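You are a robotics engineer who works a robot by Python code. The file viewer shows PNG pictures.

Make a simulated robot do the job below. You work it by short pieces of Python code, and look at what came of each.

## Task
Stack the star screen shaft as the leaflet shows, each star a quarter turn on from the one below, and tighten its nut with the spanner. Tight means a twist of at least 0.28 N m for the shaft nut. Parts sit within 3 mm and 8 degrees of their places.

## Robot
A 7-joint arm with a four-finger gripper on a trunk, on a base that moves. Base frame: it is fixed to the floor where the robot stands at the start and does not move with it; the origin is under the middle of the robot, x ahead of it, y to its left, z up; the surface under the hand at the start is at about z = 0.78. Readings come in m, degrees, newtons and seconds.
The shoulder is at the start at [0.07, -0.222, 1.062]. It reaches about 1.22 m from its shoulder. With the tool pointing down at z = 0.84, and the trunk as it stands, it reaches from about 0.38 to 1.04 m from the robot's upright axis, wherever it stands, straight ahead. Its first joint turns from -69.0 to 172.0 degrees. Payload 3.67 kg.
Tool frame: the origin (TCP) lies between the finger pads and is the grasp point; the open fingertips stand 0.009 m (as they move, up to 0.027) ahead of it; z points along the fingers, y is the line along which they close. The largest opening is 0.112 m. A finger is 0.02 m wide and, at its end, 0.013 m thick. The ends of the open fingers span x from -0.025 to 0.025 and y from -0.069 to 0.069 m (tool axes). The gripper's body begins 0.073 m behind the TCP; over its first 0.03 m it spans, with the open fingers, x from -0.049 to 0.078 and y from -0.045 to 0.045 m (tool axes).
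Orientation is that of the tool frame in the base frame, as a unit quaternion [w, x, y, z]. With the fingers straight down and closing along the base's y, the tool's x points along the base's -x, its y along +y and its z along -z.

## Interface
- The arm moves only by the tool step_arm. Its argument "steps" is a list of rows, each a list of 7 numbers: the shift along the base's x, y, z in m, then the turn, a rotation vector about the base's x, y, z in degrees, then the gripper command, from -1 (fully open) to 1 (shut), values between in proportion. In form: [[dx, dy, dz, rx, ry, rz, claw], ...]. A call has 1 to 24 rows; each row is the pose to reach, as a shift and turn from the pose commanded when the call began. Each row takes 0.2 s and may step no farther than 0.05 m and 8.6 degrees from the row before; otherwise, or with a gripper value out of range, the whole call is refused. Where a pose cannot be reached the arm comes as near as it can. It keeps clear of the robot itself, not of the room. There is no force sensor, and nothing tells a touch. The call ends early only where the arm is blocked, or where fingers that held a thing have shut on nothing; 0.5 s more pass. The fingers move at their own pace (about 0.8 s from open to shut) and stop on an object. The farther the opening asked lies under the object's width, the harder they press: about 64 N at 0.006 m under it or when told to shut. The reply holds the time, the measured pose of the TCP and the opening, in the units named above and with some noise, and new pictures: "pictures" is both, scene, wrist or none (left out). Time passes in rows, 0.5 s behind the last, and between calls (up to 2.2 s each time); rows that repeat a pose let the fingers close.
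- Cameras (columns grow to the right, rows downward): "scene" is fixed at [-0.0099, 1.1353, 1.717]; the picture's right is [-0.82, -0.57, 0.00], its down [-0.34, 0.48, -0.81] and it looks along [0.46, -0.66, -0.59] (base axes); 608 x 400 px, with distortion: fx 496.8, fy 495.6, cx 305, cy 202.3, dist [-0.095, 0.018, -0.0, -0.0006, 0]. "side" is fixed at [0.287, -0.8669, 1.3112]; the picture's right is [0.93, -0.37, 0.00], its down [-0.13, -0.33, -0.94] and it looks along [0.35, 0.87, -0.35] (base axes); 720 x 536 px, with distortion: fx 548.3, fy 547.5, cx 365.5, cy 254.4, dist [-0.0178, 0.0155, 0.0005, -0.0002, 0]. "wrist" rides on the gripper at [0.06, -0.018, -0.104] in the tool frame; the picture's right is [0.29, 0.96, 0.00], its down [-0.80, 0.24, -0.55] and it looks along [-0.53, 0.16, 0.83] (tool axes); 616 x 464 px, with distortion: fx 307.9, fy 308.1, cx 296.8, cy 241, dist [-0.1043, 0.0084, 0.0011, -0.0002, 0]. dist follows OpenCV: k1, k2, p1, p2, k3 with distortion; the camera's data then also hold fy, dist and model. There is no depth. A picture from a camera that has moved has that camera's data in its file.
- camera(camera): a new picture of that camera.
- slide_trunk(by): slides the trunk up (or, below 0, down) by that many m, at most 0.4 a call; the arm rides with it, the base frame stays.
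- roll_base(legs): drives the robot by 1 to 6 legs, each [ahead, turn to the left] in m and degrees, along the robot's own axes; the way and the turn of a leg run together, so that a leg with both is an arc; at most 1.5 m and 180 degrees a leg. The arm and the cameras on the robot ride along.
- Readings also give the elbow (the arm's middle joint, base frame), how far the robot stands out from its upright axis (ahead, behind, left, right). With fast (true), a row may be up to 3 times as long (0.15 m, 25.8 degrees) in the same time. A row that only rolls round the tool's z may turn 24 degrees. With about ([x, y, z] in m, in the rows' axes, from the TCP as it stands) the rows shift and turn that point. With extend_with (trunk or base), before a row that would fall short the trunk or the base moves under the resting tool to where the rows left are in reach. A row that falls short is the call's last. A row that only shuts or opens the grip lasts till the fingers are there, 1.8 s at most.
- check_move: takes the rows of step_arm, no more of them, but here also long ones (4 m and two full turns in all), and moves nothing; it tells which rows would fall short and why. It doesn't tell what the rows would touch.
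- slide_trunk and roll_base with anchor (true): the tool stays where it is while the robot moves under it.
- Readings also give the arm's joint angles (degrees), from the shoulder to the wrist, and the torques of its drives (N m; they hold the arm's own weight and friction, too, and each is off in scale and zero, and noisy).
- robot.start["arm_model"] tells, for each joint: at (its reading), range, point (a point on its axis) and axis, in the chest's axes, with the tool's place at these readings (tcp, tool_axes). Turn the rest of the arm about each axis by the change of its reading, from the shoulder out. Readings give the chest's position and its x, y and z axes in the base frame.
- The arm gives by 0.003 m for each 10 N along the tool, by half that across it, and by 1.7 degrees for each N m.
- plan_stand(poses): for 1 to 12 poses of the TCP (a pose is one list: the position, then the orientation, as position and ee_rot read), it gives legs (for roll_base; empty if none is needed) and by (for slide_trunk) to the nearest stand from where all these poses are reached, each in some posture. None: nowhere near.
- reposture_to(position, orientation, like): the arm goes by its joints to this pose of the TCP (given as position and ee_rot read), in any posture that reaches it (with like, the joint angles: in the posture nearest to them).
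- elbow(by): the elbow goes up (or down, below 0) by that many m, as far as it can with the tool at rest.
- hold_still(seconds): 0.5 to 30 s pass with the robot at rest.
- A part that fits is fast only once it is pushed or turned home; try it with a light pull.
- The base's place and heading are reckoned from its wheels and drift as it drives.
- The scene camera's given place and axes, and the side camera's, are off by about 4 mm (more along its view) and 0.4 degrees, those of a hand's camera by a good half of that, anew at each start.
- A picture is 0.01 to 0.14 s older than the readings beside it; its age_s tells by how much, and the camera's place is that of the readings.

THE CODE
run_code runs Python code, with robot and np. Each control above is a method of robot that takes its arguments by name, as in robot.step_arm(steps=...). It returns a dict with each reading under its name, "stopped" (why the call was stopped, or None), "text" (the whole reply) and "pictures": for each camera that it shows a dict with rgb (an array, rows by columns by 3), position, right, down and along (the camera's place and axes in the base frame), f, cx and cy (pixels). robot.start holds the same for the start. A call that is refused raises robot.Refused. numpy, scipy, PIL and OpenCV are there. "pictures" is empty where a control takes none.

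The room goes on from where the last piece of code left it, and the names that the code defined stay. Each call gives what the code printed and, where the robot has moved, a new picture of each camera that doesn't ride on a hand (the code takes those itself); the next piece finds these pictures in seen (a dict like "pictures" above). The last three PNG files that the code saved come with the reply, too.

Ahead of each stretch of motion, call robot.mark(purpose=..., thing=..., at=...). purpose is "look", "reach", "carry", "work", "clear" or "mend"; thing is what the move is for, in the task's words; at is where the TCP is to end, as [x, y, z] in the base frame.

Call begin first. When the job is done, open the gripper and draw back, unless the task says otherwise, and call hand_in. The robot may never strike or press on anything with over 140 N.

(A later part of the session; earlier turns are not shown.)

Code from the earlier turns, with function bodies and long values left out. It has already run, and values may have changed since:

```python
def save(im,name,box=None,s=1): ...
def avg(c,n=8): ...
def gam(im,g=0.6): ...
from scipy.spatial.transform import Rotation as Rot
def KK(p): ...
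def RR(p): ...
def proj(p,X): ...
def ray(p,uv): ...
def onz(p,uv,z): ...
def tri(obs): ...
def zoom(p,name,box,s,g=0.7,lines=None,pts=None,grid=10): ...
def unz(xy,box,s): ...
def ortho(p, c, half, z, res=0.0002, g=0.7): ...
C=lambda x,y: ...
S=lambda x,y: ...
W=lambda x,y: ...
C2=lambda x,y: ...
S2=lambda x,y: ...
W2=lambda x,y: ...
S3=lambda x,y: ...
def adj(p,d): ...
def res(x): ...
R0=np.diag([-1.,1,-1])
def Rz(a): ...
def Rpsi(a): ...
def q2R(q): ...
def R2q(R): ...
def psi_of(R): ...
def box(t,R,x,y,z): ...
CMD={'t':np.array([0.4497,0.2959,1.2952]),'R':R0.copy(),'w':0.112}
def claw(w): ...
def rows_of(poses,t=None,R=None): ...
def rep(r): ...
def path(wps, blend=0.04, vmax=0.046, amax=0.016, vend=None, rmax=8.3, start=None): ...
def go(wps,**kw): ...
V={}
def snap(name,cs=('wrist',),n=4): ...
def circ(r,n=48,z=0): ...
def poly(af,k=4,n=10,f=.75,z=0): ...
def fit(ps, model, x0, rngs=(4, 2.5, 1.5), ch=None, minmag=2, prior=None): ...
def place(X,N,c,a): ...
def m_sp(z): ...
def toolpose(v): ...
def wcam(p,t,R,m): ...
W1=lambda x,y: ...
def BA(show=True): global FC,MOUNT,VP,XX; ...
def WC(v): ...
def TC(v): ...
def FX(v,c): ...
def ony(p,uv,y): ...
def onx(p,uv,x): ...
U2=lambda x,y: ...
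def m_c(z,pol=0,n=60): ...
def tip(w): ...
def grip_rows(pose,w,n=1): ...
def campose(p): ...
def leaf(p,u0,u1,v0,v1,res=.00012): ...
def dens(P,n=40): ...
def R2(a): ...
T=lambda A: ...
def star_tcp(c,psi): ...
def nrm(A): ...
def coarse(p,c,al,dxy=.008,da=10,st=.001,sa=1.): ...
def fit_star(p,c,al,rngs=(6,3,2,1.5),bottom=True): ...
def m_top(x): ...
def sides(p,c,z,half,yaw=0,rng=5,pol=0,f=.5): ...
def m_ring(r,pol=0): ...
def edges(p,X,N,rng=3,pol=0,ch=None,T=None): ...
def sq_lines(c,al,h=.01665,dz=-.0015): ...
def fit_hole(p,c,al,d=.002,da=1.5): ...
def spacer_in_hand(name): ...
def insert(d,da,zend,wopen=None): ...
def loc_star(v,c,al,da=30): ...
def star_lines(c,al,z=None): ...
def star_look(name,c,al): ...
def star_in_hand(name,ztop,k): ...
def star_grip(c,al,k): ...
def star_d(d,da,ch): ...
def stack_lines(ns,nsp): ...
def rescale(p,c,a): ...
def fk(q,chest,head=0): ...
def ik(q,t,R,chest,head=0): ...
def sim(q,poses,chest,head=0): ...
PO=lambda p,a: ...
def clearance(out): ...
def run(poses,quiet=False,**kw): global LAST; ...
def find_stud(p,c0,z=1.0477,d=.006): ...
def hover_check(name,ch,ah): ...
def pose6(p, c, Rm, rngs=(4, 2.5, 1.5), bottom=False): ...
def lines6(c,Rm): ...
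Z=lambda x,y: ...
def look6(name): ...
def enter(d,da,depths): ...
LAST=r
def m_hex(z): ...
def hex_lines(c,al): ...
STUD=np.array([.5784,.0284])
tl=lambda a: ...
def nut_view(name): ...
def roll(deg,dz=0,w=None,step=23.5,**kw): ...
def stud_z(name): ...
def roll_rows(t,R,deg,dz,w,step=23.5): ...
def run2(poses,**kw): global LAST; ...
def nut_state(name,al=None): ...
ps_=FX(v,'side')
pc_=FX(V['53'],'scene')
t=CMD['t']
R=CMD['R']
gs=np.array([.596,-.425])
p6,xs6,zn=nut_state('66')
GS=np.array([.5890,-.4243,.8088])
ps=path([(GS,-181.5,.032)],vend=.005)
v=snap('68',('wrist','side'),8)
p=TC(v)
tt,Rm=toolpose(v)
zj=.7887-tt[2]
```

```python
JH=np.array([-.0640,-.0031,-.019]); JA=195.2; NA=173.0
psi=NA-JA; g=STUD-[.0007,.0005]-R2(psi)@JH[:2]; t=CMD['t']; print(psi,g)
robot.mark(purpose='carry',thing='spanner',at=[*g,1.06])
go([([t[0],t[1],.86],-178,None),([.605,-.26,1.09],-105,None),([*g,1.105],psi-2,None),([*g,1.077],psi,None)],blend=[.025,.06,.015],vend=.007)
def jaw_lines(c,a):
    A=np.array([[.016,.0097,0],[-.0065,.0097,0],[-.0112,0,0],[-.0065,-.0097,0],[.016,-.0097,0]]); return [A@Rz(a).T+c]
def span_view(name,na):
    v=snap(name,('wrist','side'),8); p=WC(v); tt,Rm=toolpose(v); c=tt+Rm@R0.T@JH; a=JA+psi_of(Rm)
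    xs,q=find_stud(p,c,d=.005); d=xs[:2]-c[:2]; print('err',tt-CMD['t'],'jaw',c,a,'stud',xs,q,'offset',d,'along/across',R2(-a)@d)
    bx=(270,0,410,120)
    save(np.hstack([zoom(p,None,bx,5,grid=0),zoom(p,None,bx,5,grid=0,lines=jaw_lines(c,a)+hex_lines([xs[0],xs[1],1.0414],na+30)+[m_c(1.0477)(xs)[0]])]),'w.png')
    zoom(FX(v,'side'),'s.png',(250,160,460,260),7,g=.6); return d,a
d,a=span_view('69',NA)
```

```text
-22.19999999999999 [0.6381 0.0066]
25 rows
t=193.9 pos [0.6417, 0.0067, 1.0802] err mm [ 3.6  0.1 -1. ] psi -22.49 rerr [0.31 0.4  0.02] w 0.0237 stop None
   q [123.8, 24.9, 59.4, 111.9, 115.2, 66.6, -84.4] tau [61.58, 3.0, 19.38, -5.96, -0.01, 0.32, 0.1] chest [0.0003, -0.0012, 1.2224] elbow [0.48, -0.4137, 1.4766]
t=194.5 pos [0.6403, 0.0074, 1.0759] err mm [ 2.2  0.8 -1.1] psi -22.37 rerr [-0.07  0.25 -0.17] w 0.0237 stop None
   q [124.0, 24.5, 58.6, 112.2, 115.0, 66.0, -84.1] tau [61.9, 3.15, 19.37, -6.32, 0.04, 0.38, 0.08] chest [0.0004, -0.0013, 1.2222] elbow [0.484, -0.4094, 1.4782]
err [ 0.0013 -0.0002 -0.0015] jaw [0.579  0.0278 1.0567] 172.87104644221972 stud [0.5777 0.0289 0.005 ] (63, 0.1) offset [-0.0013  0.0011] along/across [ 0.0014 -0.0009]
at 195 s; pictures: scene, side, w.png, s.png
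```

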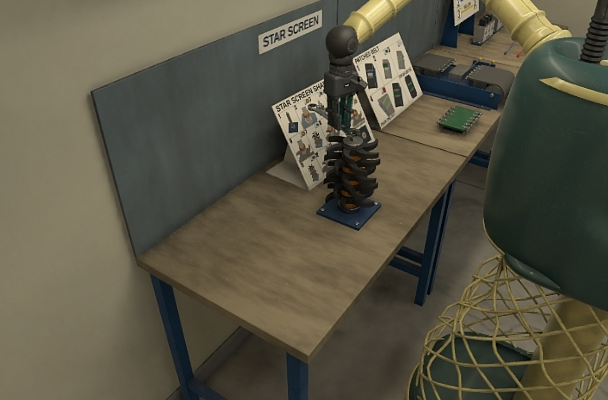

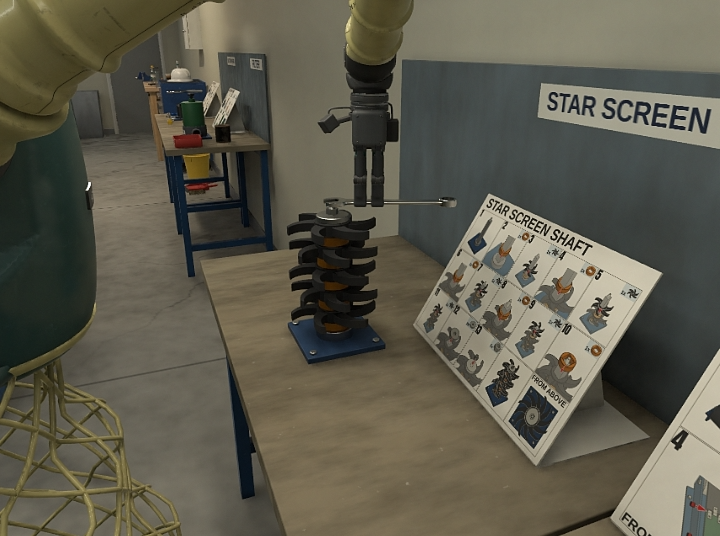

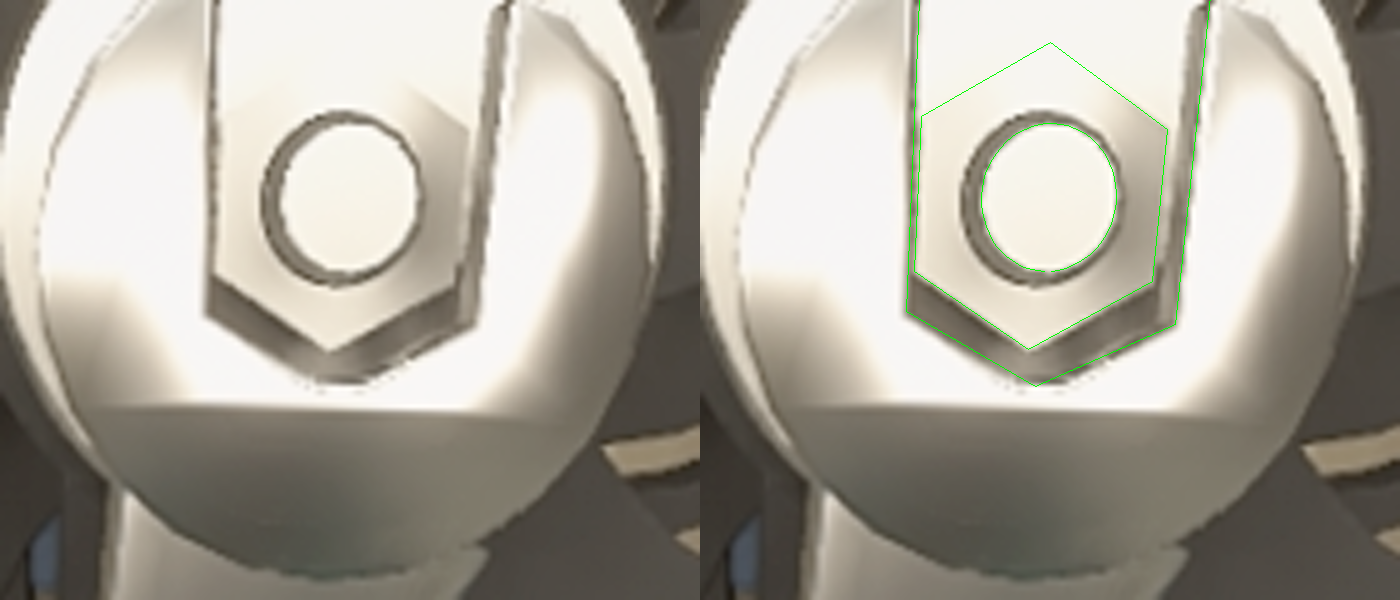

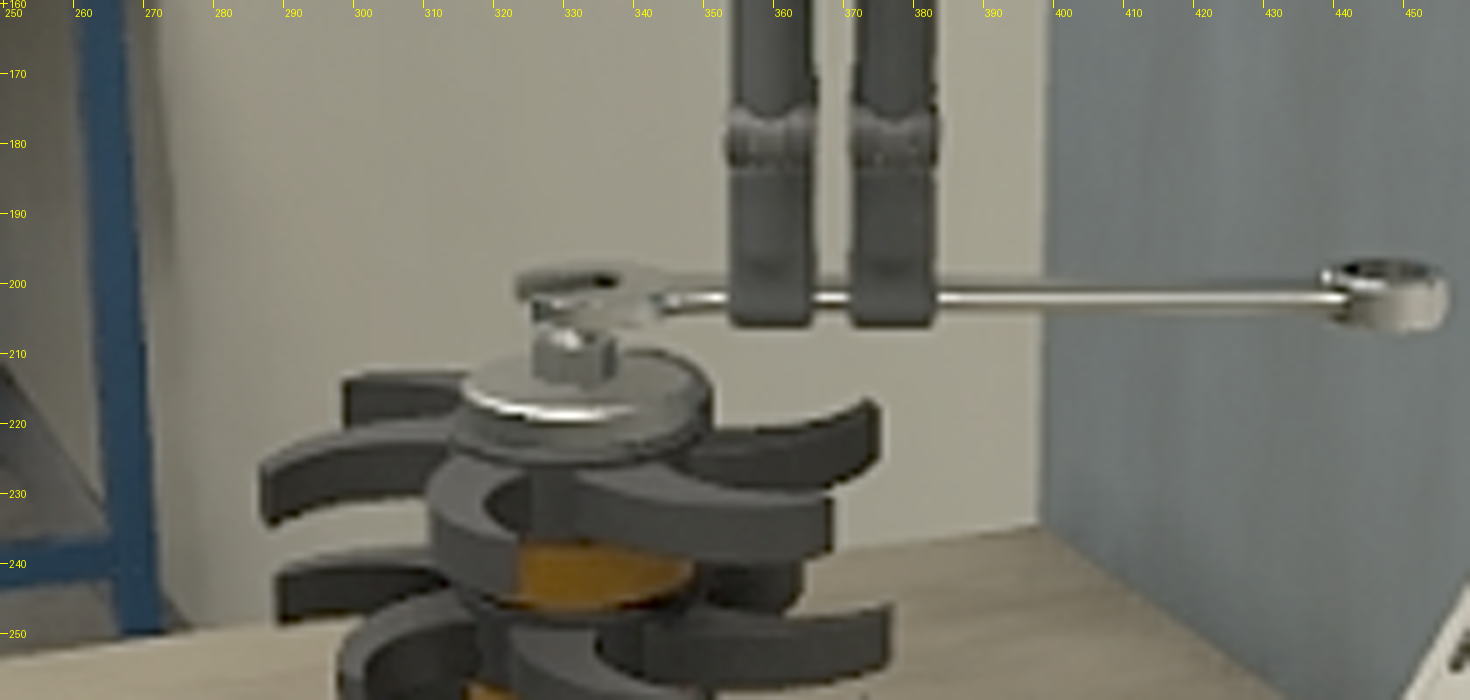

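```python
t=CMD['t']; dd=R2(a)@[.0009,-.0009]
run2([(t+[*dd,-z],CMD['R'],0.) for z in(.003,.006)])
d,a=span_view('70',NA)
```

```text
t=195.3 pos [0.6382, 0.009, 1.0692] err mm [ 0.9  1.4 -1.8] psi -22.37 rerr [-0.07  0.25 -0.17] w 0.0237 stop None
   q [123.7, 24.2, 58.5, 112.3, 114.6, 65.6, -83.7] tau [61.62, 2.63, 18.5, -5.39, 0.05, 0.39, 0.12] chest [0.0003, -0.0012, 1.2223] elbow [0.4886, -0.4057, 1.478]
err [ 0.0011  0.0008 -0.0015] jaw [0.578  0.0299 1.0506] 172.8674387337511 stud [0.578  0.0286 0.005 ] (63, 0.08) offset [ 0.     -0.0013] along/across [-0.0002  0.0013]
at 195 s; pictures: scene, side, w.png, s.png
```

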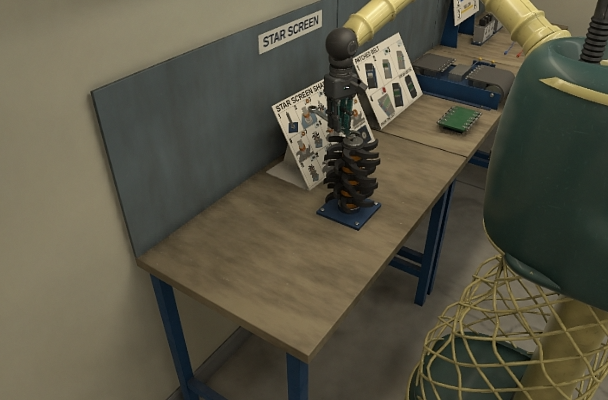

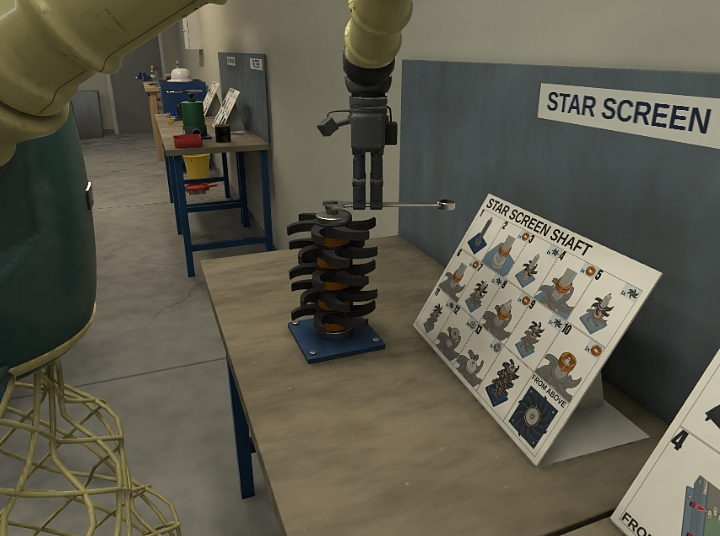

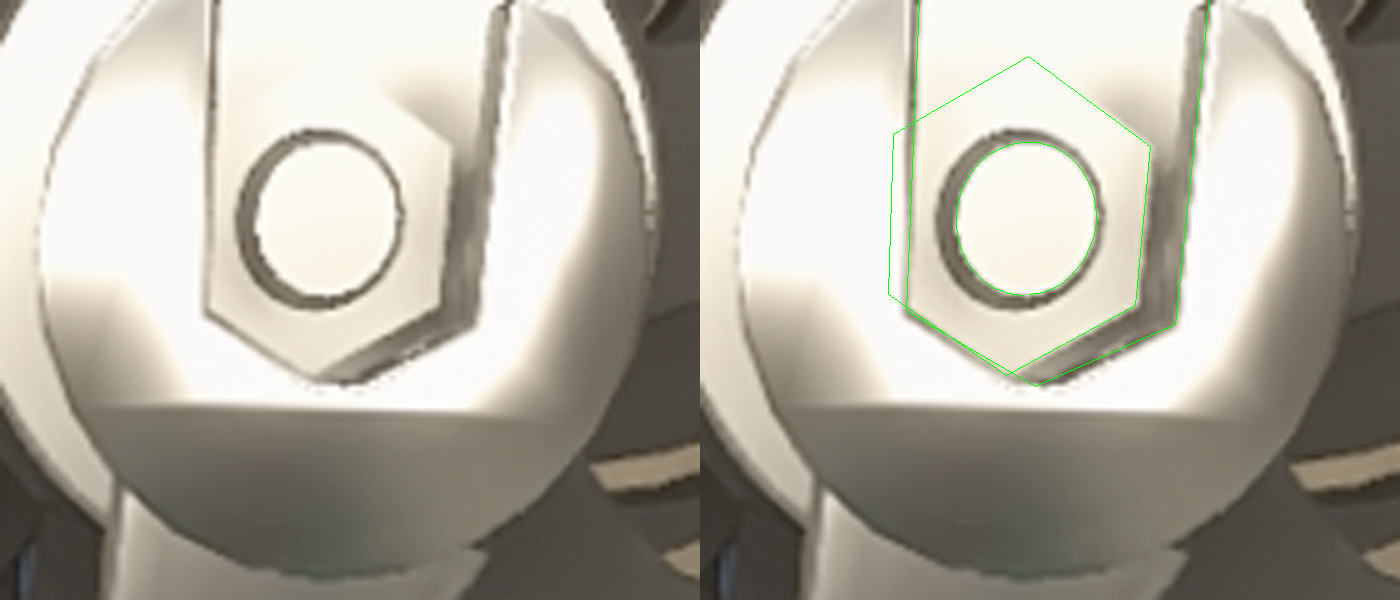

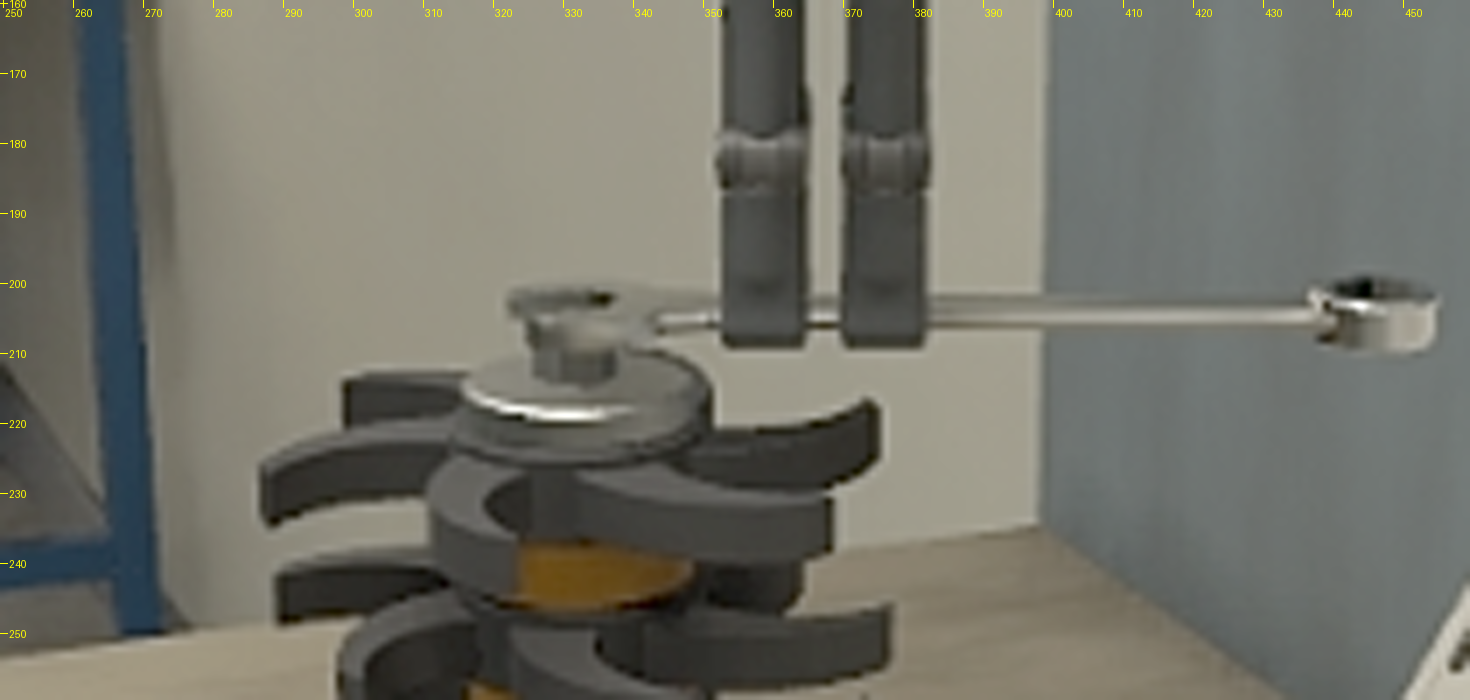

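```python
t=CMD['t']; dd=R2(a)@[-.0005,.0009]
run2([(t+[*dd,0],CMD['R'],0.)])
d,a=span_view('71',NA)
```

```text
t=195.8 pos [0.6388, 0.0076, 1.0705] err mm [ 1.1  1.  -0.5] psi -22.37 rerr [ 0.04  0.22 -0.17] w 0.0237 stop None
   q [123.8, 24.4, 58.5, 112.4, 114.6, 65.7, -83.8] tau [60.84, 2.57, 17.47, -6.26, 0.14, 0.39, 0.02] chest [0.0001, -0.0014, 1.2223] elbow [0.4857, -0.4094, 1.4745]
err [ 0.0006 -0.0003  0.0001] jaw [0.5778 0.0278 1.0523] 172.845821738543 stud [0.5781 0.028  0.0051] (63, 0.09) offset [0.0002 0.0001] along/across [-0.0002 -0.0002]
at 196 s; pictures: scene, side, w.png, s.png
```

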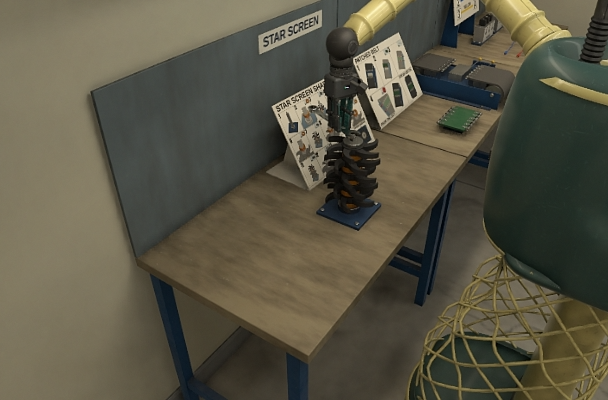

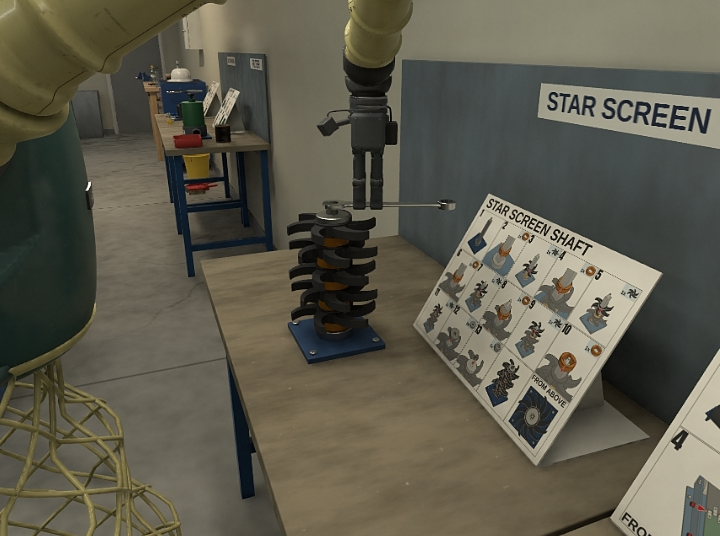

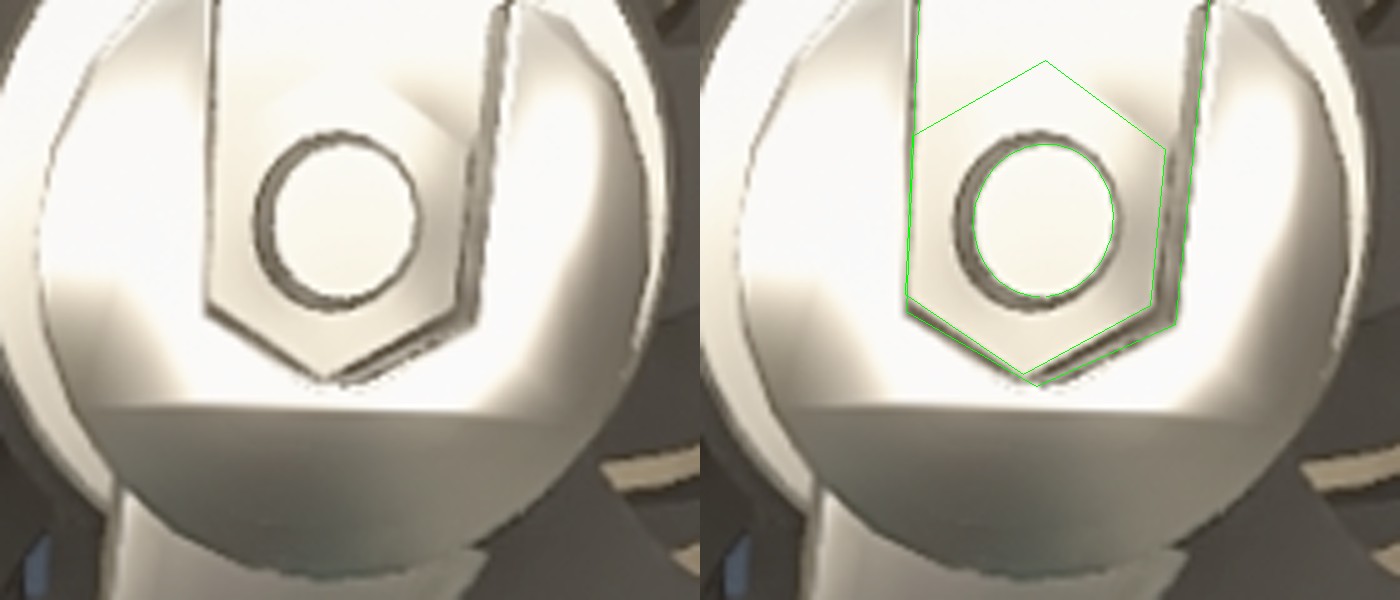

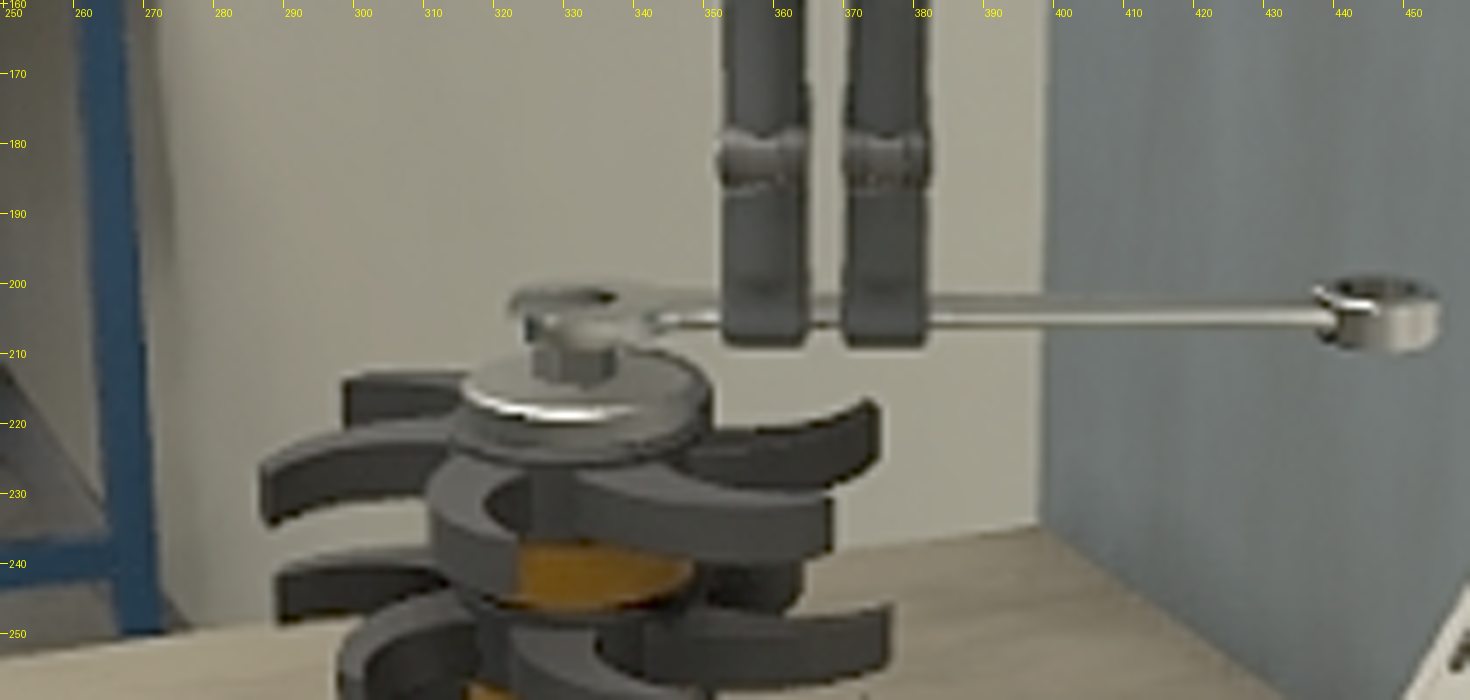

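```python
t=CMD['t']; dd=R2(a)@[-.0004,.0001]
run2([(t+[*dd,-z],CMD['R'],0.) for z in(.002,.004,.0055)])
d,a=span_view('72',NA)
```

```text
t=196.7 pos [0.6398, 0.007, 1.066] err mm [1.7 0.5 0.5] psi -22.37 rerr [ 0.07  0.34 -0.17] w 0.0237 stop None
   q [123.4, 24.4, 58.3, 112.3, 114.4, 65.4, -83.8] tau [60.22, 2.98, 18.02, -5.47, 0.02, 0.39, 0.0] chest [0.0002, -0.0013, 1.2223] elbow [0.4869, -0.4101, 1.4747]
err [ 0.0011 -0.0009  0.0005] jaw [0.5787 0.0271 1.0473] 172.85485788780827 stud [0.578  0.0286 0.0051] (63, 0.09) offset [-0.0007  0.0014] along/across [ 0.0009 -0.0013]
at 197 s; pictures: scene, side, w.png, s.png
```

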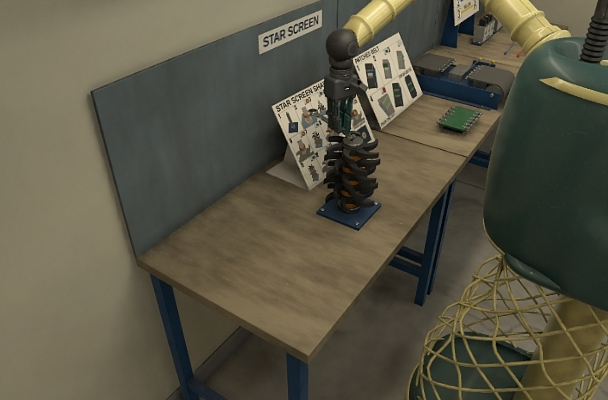

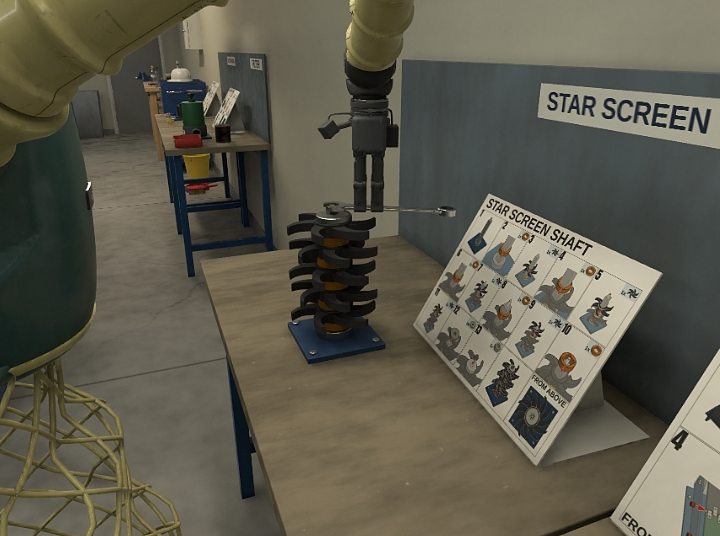

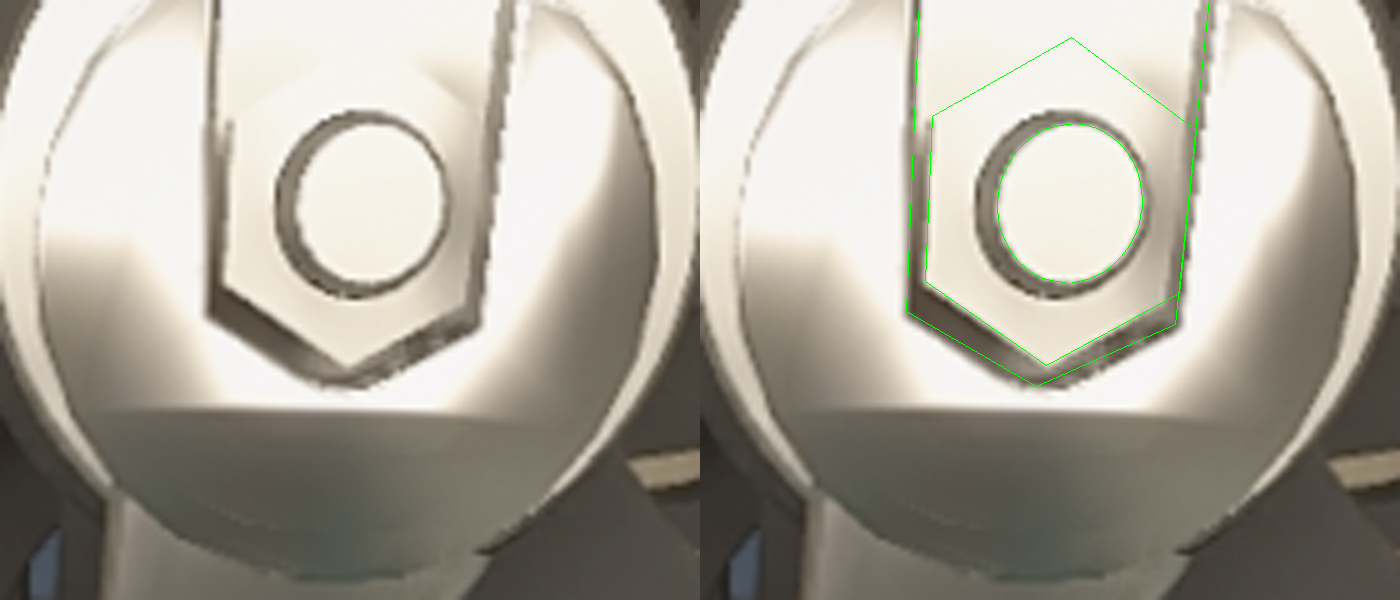

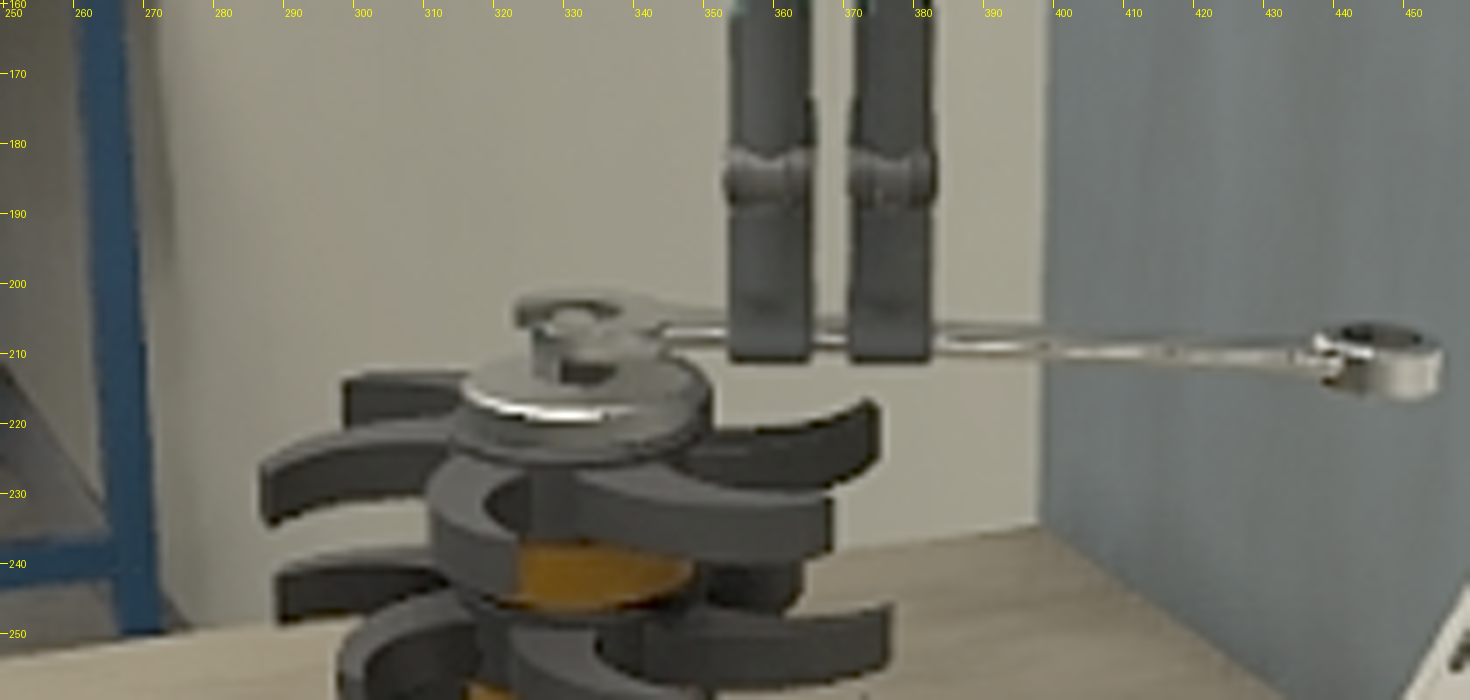

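```python
t=CMD['t']; dd=R2(a)@[0,-.0010]
run2([(t+[*dd,0],CMD['R'],0.)])
d,a=span_view('73',NA)
```

```text
t=197.2 pos [0.6406, 0.0081, 1.0654] err mm [ 2.4  0.6 -0.1] psi -22.37 rerr [ 0.07  0.34 -0.17] w 0.0237 stop None
   q [123.4, 24.3, 58.3, 112.3, 114.3, 65.4, -83.7] tau [60.23, 1.01, 17.93, -4.52, 0.47, 0.26, 0.02] chest [0.0004, -0.0014, 1.2223] elbow [0.4846, -0.4095, 1.4736]
err [ 0.0015 -0.0003 -0.0005] jaw [0.5792 0.0286 1.0463] 172.88873289668186 stud [0.5787 0.0296 0.005 ] (63, 0.1) offset [-0.0006  0.001 ] along/across [ 0.0007 -0.0009]
at 197 s; pictures: scene, side, w.png, s.png
```

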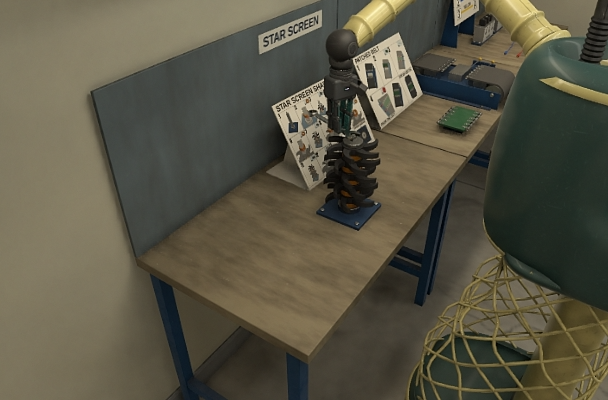

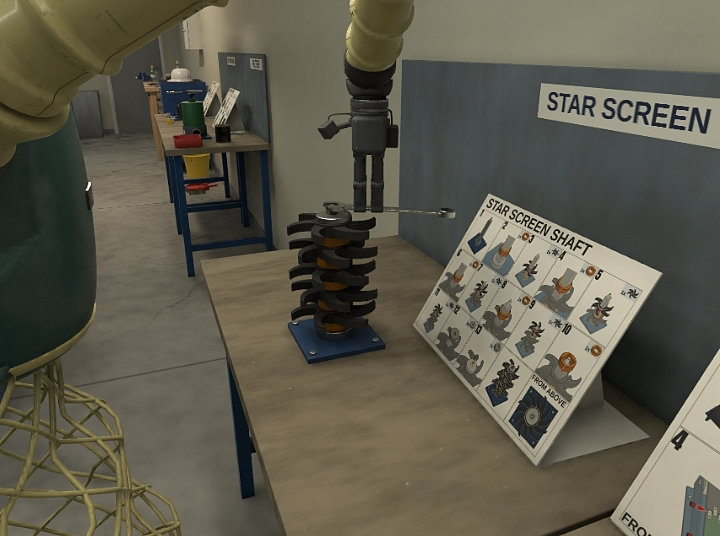

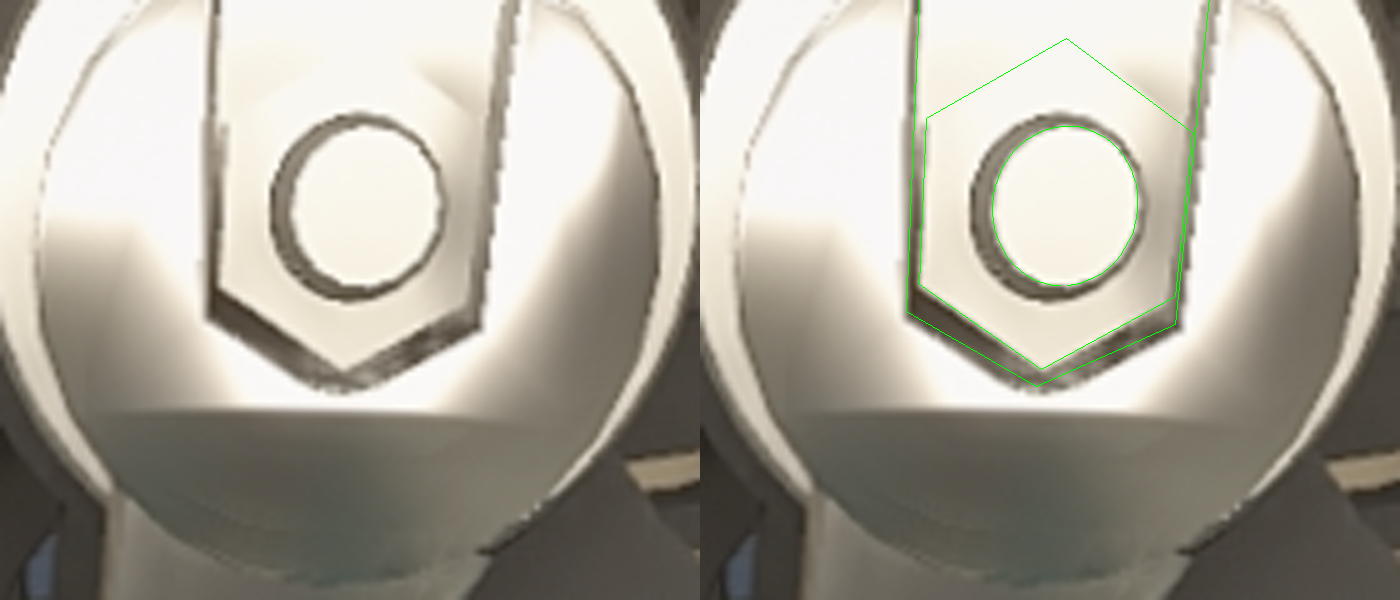

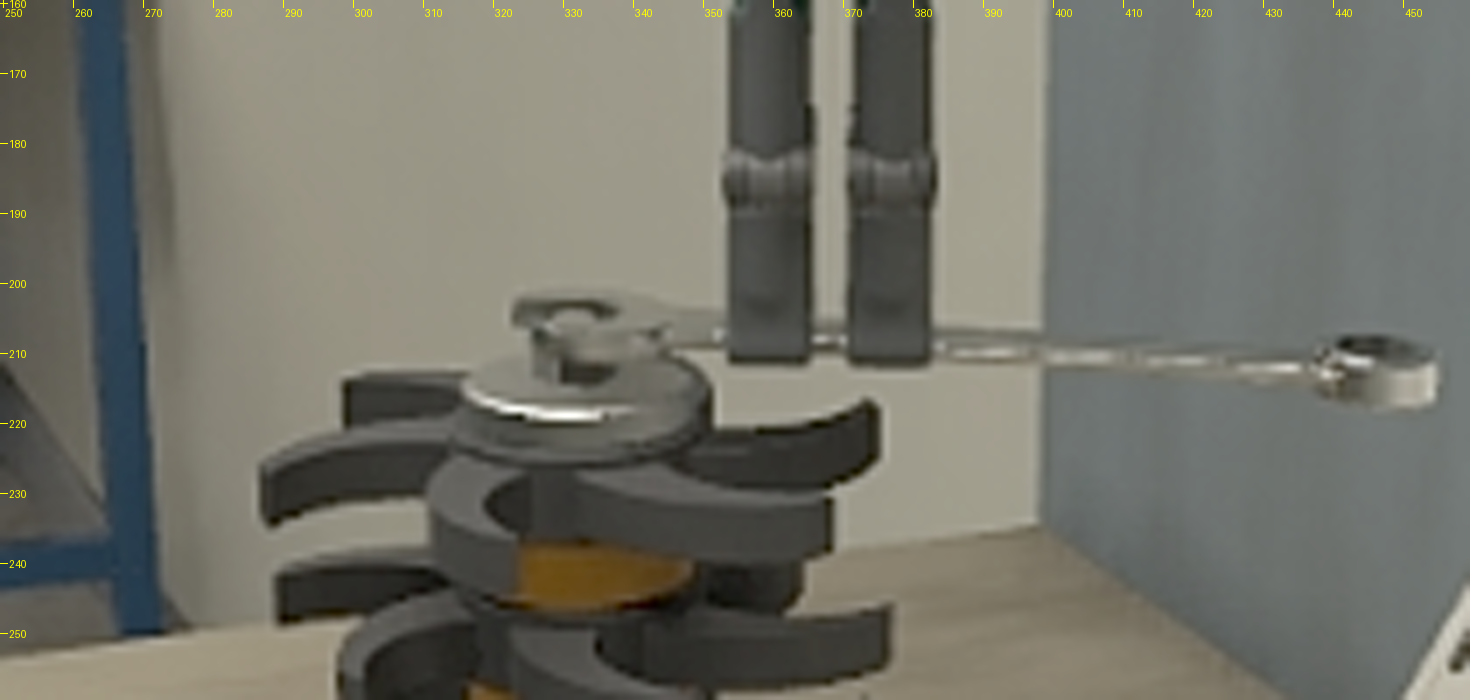

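```python
print(CMD)
print(span_view('74',173))
print({k:v for k,v in LAST.items() if k not in('pictures','text')})
```

```text
{'t': array([0.6382, 0.0075, 1.0655]), 'R': array([[-0.9259,  0.3778,  0.    ],
       [ 0.3778,  0.9259,  0.    ],
       [ 0.    ,  0.    , -1.    ]]), 'w': 0.0}
err [ 0.0015 -0.0003 -0.0005] jaw [0.5792 0.0286 1.0463] 172.88873289668186 stud [0.5787 0.0296 0.005 ] (63, 0.1) offset [-0.0006  0.001 ] along/across [ 0.0007 -0.0009]
(array([-0.0006,  0.001 ]), np.float64(172.88873289668186))
{'stopped': None, 'clock': 197.2, 'position': [0.6406, 0.0081, 1.0654], 'ee_rot': [-0.003, 0.194, 0.981, 0.0], 'gripper_width': 0.0237, 'joint angles': [123.4, 24.3, 58.3, 112.3, 114.3, 65.4, -83.7], 'joint torques': [60.23, 1.01, 17.93, -4.52, 0.47, 0.26, 0.02], 'elbow': [0.4846, -0.4095, 1.4736], "joints allow a turn about the tool's z of": [290.0, -90.0], 'trunk travel left (down, up)': [-0.671, 0.169], 'robot x, y, heading': [-0.0008, 0.0004, -0.2], 'stands out': [0.696, 0.28, 0.3, 0.497], 'chest position': [0.0004, -0.0014, 1.2223], 'chest axes': [[1.0, -0.0015, -0.0004], [0.0015, 1.0, 0.0004], [0.0004, -0.0004, 1.0]]}
at 197 s; pictures: w.png, s.png
```

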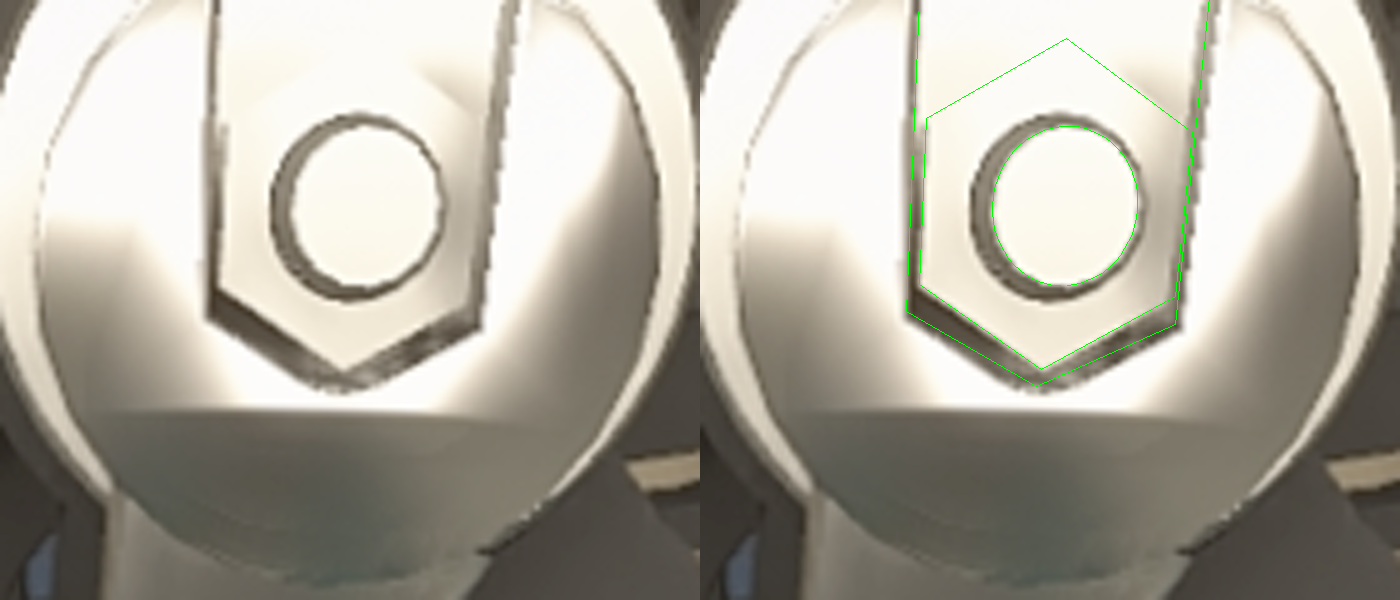

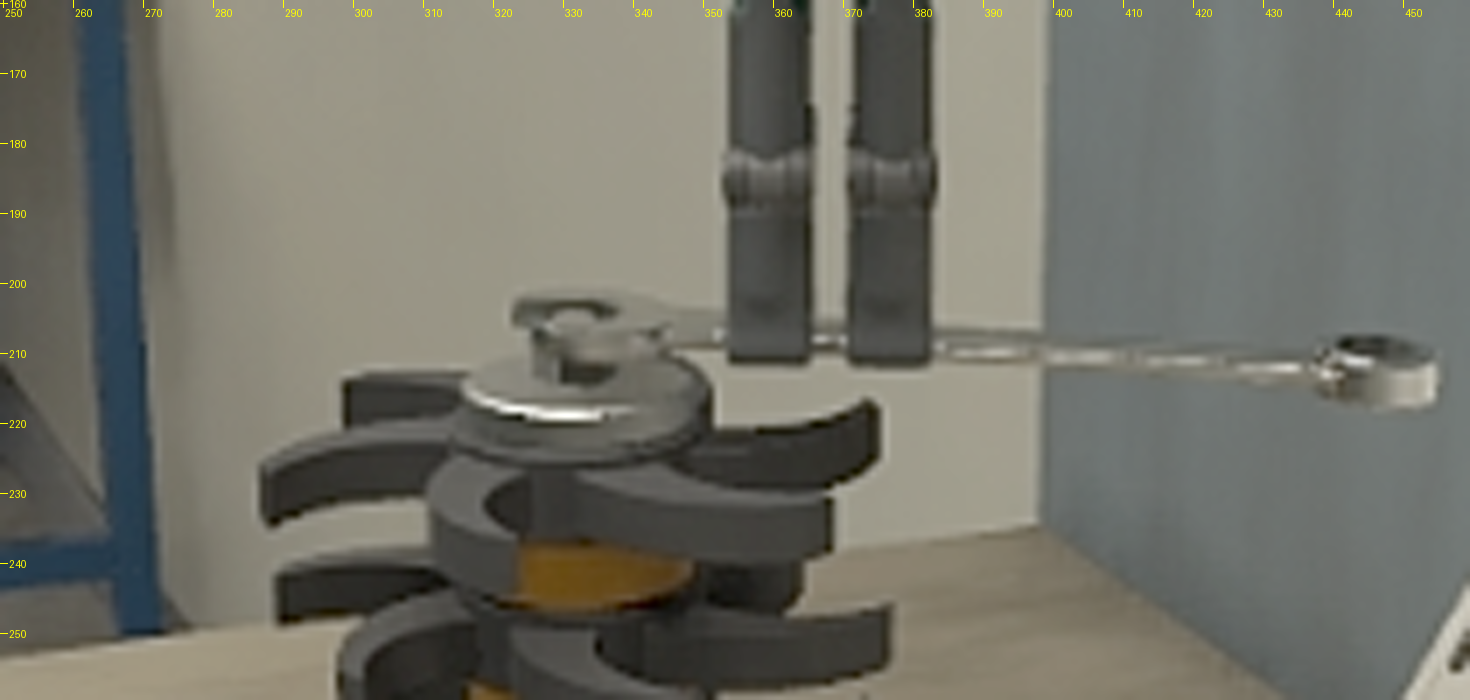

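```python
JB=np.array([-.0640,-.0031,-.0234])   # centre of the jaw's underside, hand frame (as tipped)
Rc=CMD['R'].copy(); a=JA+psi_of(Rc); u=Rz(a)@np.array([1.,0,0]); n=Rz(a)@np.array([0,-1.,0])  # n: toward the far prong (+y)
c0=CMD['t']+Rc@R0.T@JB; P0=c0+n*.0092
def rolled(r,dn=0,dz=0,du=0):
    Q=Rot.from_rotvec(np.radians(r)*(-u)).as_matrix()
    return (P0+Q@(CMD_t0-P0)+n*dn+u*du+np.array([0,0,dz]),Q@Rc,0.)
CMD_t0=CMD['t'].copy()
t,R,_=rolled(3); print('near prong dz',(t+R@R0.T@JB+ (R@Rc.T)@(-n*.0097))-(c0-n*.0097), n)
ps=[rolled(.8,-.0002),rolled(2,-.0003),rolled(2.8,-.0002),rolled(3,.0002),rolled(3,.0006,-.0002),rolled(3,.0009,-.0004),rolled(3,.0011,-.0006)]
robot.mark(purpose='carry',thing='spanner onto the shaft nut',at=[float(x) for x in ps[-1][0]])
run2(ps)
print(span_view('75',173))
```

```text
near prong dz [ 0.     0.    -0.001] [0.1219 0.9925 0.    ]
t=198.8 pos [0.6393, 0.0072, 1.0633] err mm [ 1.1 -0.2 -0.4] psi -22.15 rerr [0.03 0.24 0.06] w 0.0237 stop None
   q [122.8, 25.9, 58.8, 113.1, 113.7, 63.2, -84.2] tau [57.81, 0.01, 18.62, -4.56, 0.78, 0.18, 0.12] chest [0.0002, -0.0014, 1.2223] elbow [0.4849, -0.4217, 1.4651]
err [ 0.0014 -0.0004  0.0001] jaw [0.5793 0.0292 1.0457] 173.01665356129766 stud [0.5786 0.0293 0.005 ] (63, 0.08) offset [-0.0007  0.0001] along/across [0.0007 0.    ]
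(array([-0.0007,  0.0001]), np.float64(173.01665356129766))
at 199 s; pictures: scene, side, w.png, s.png
```

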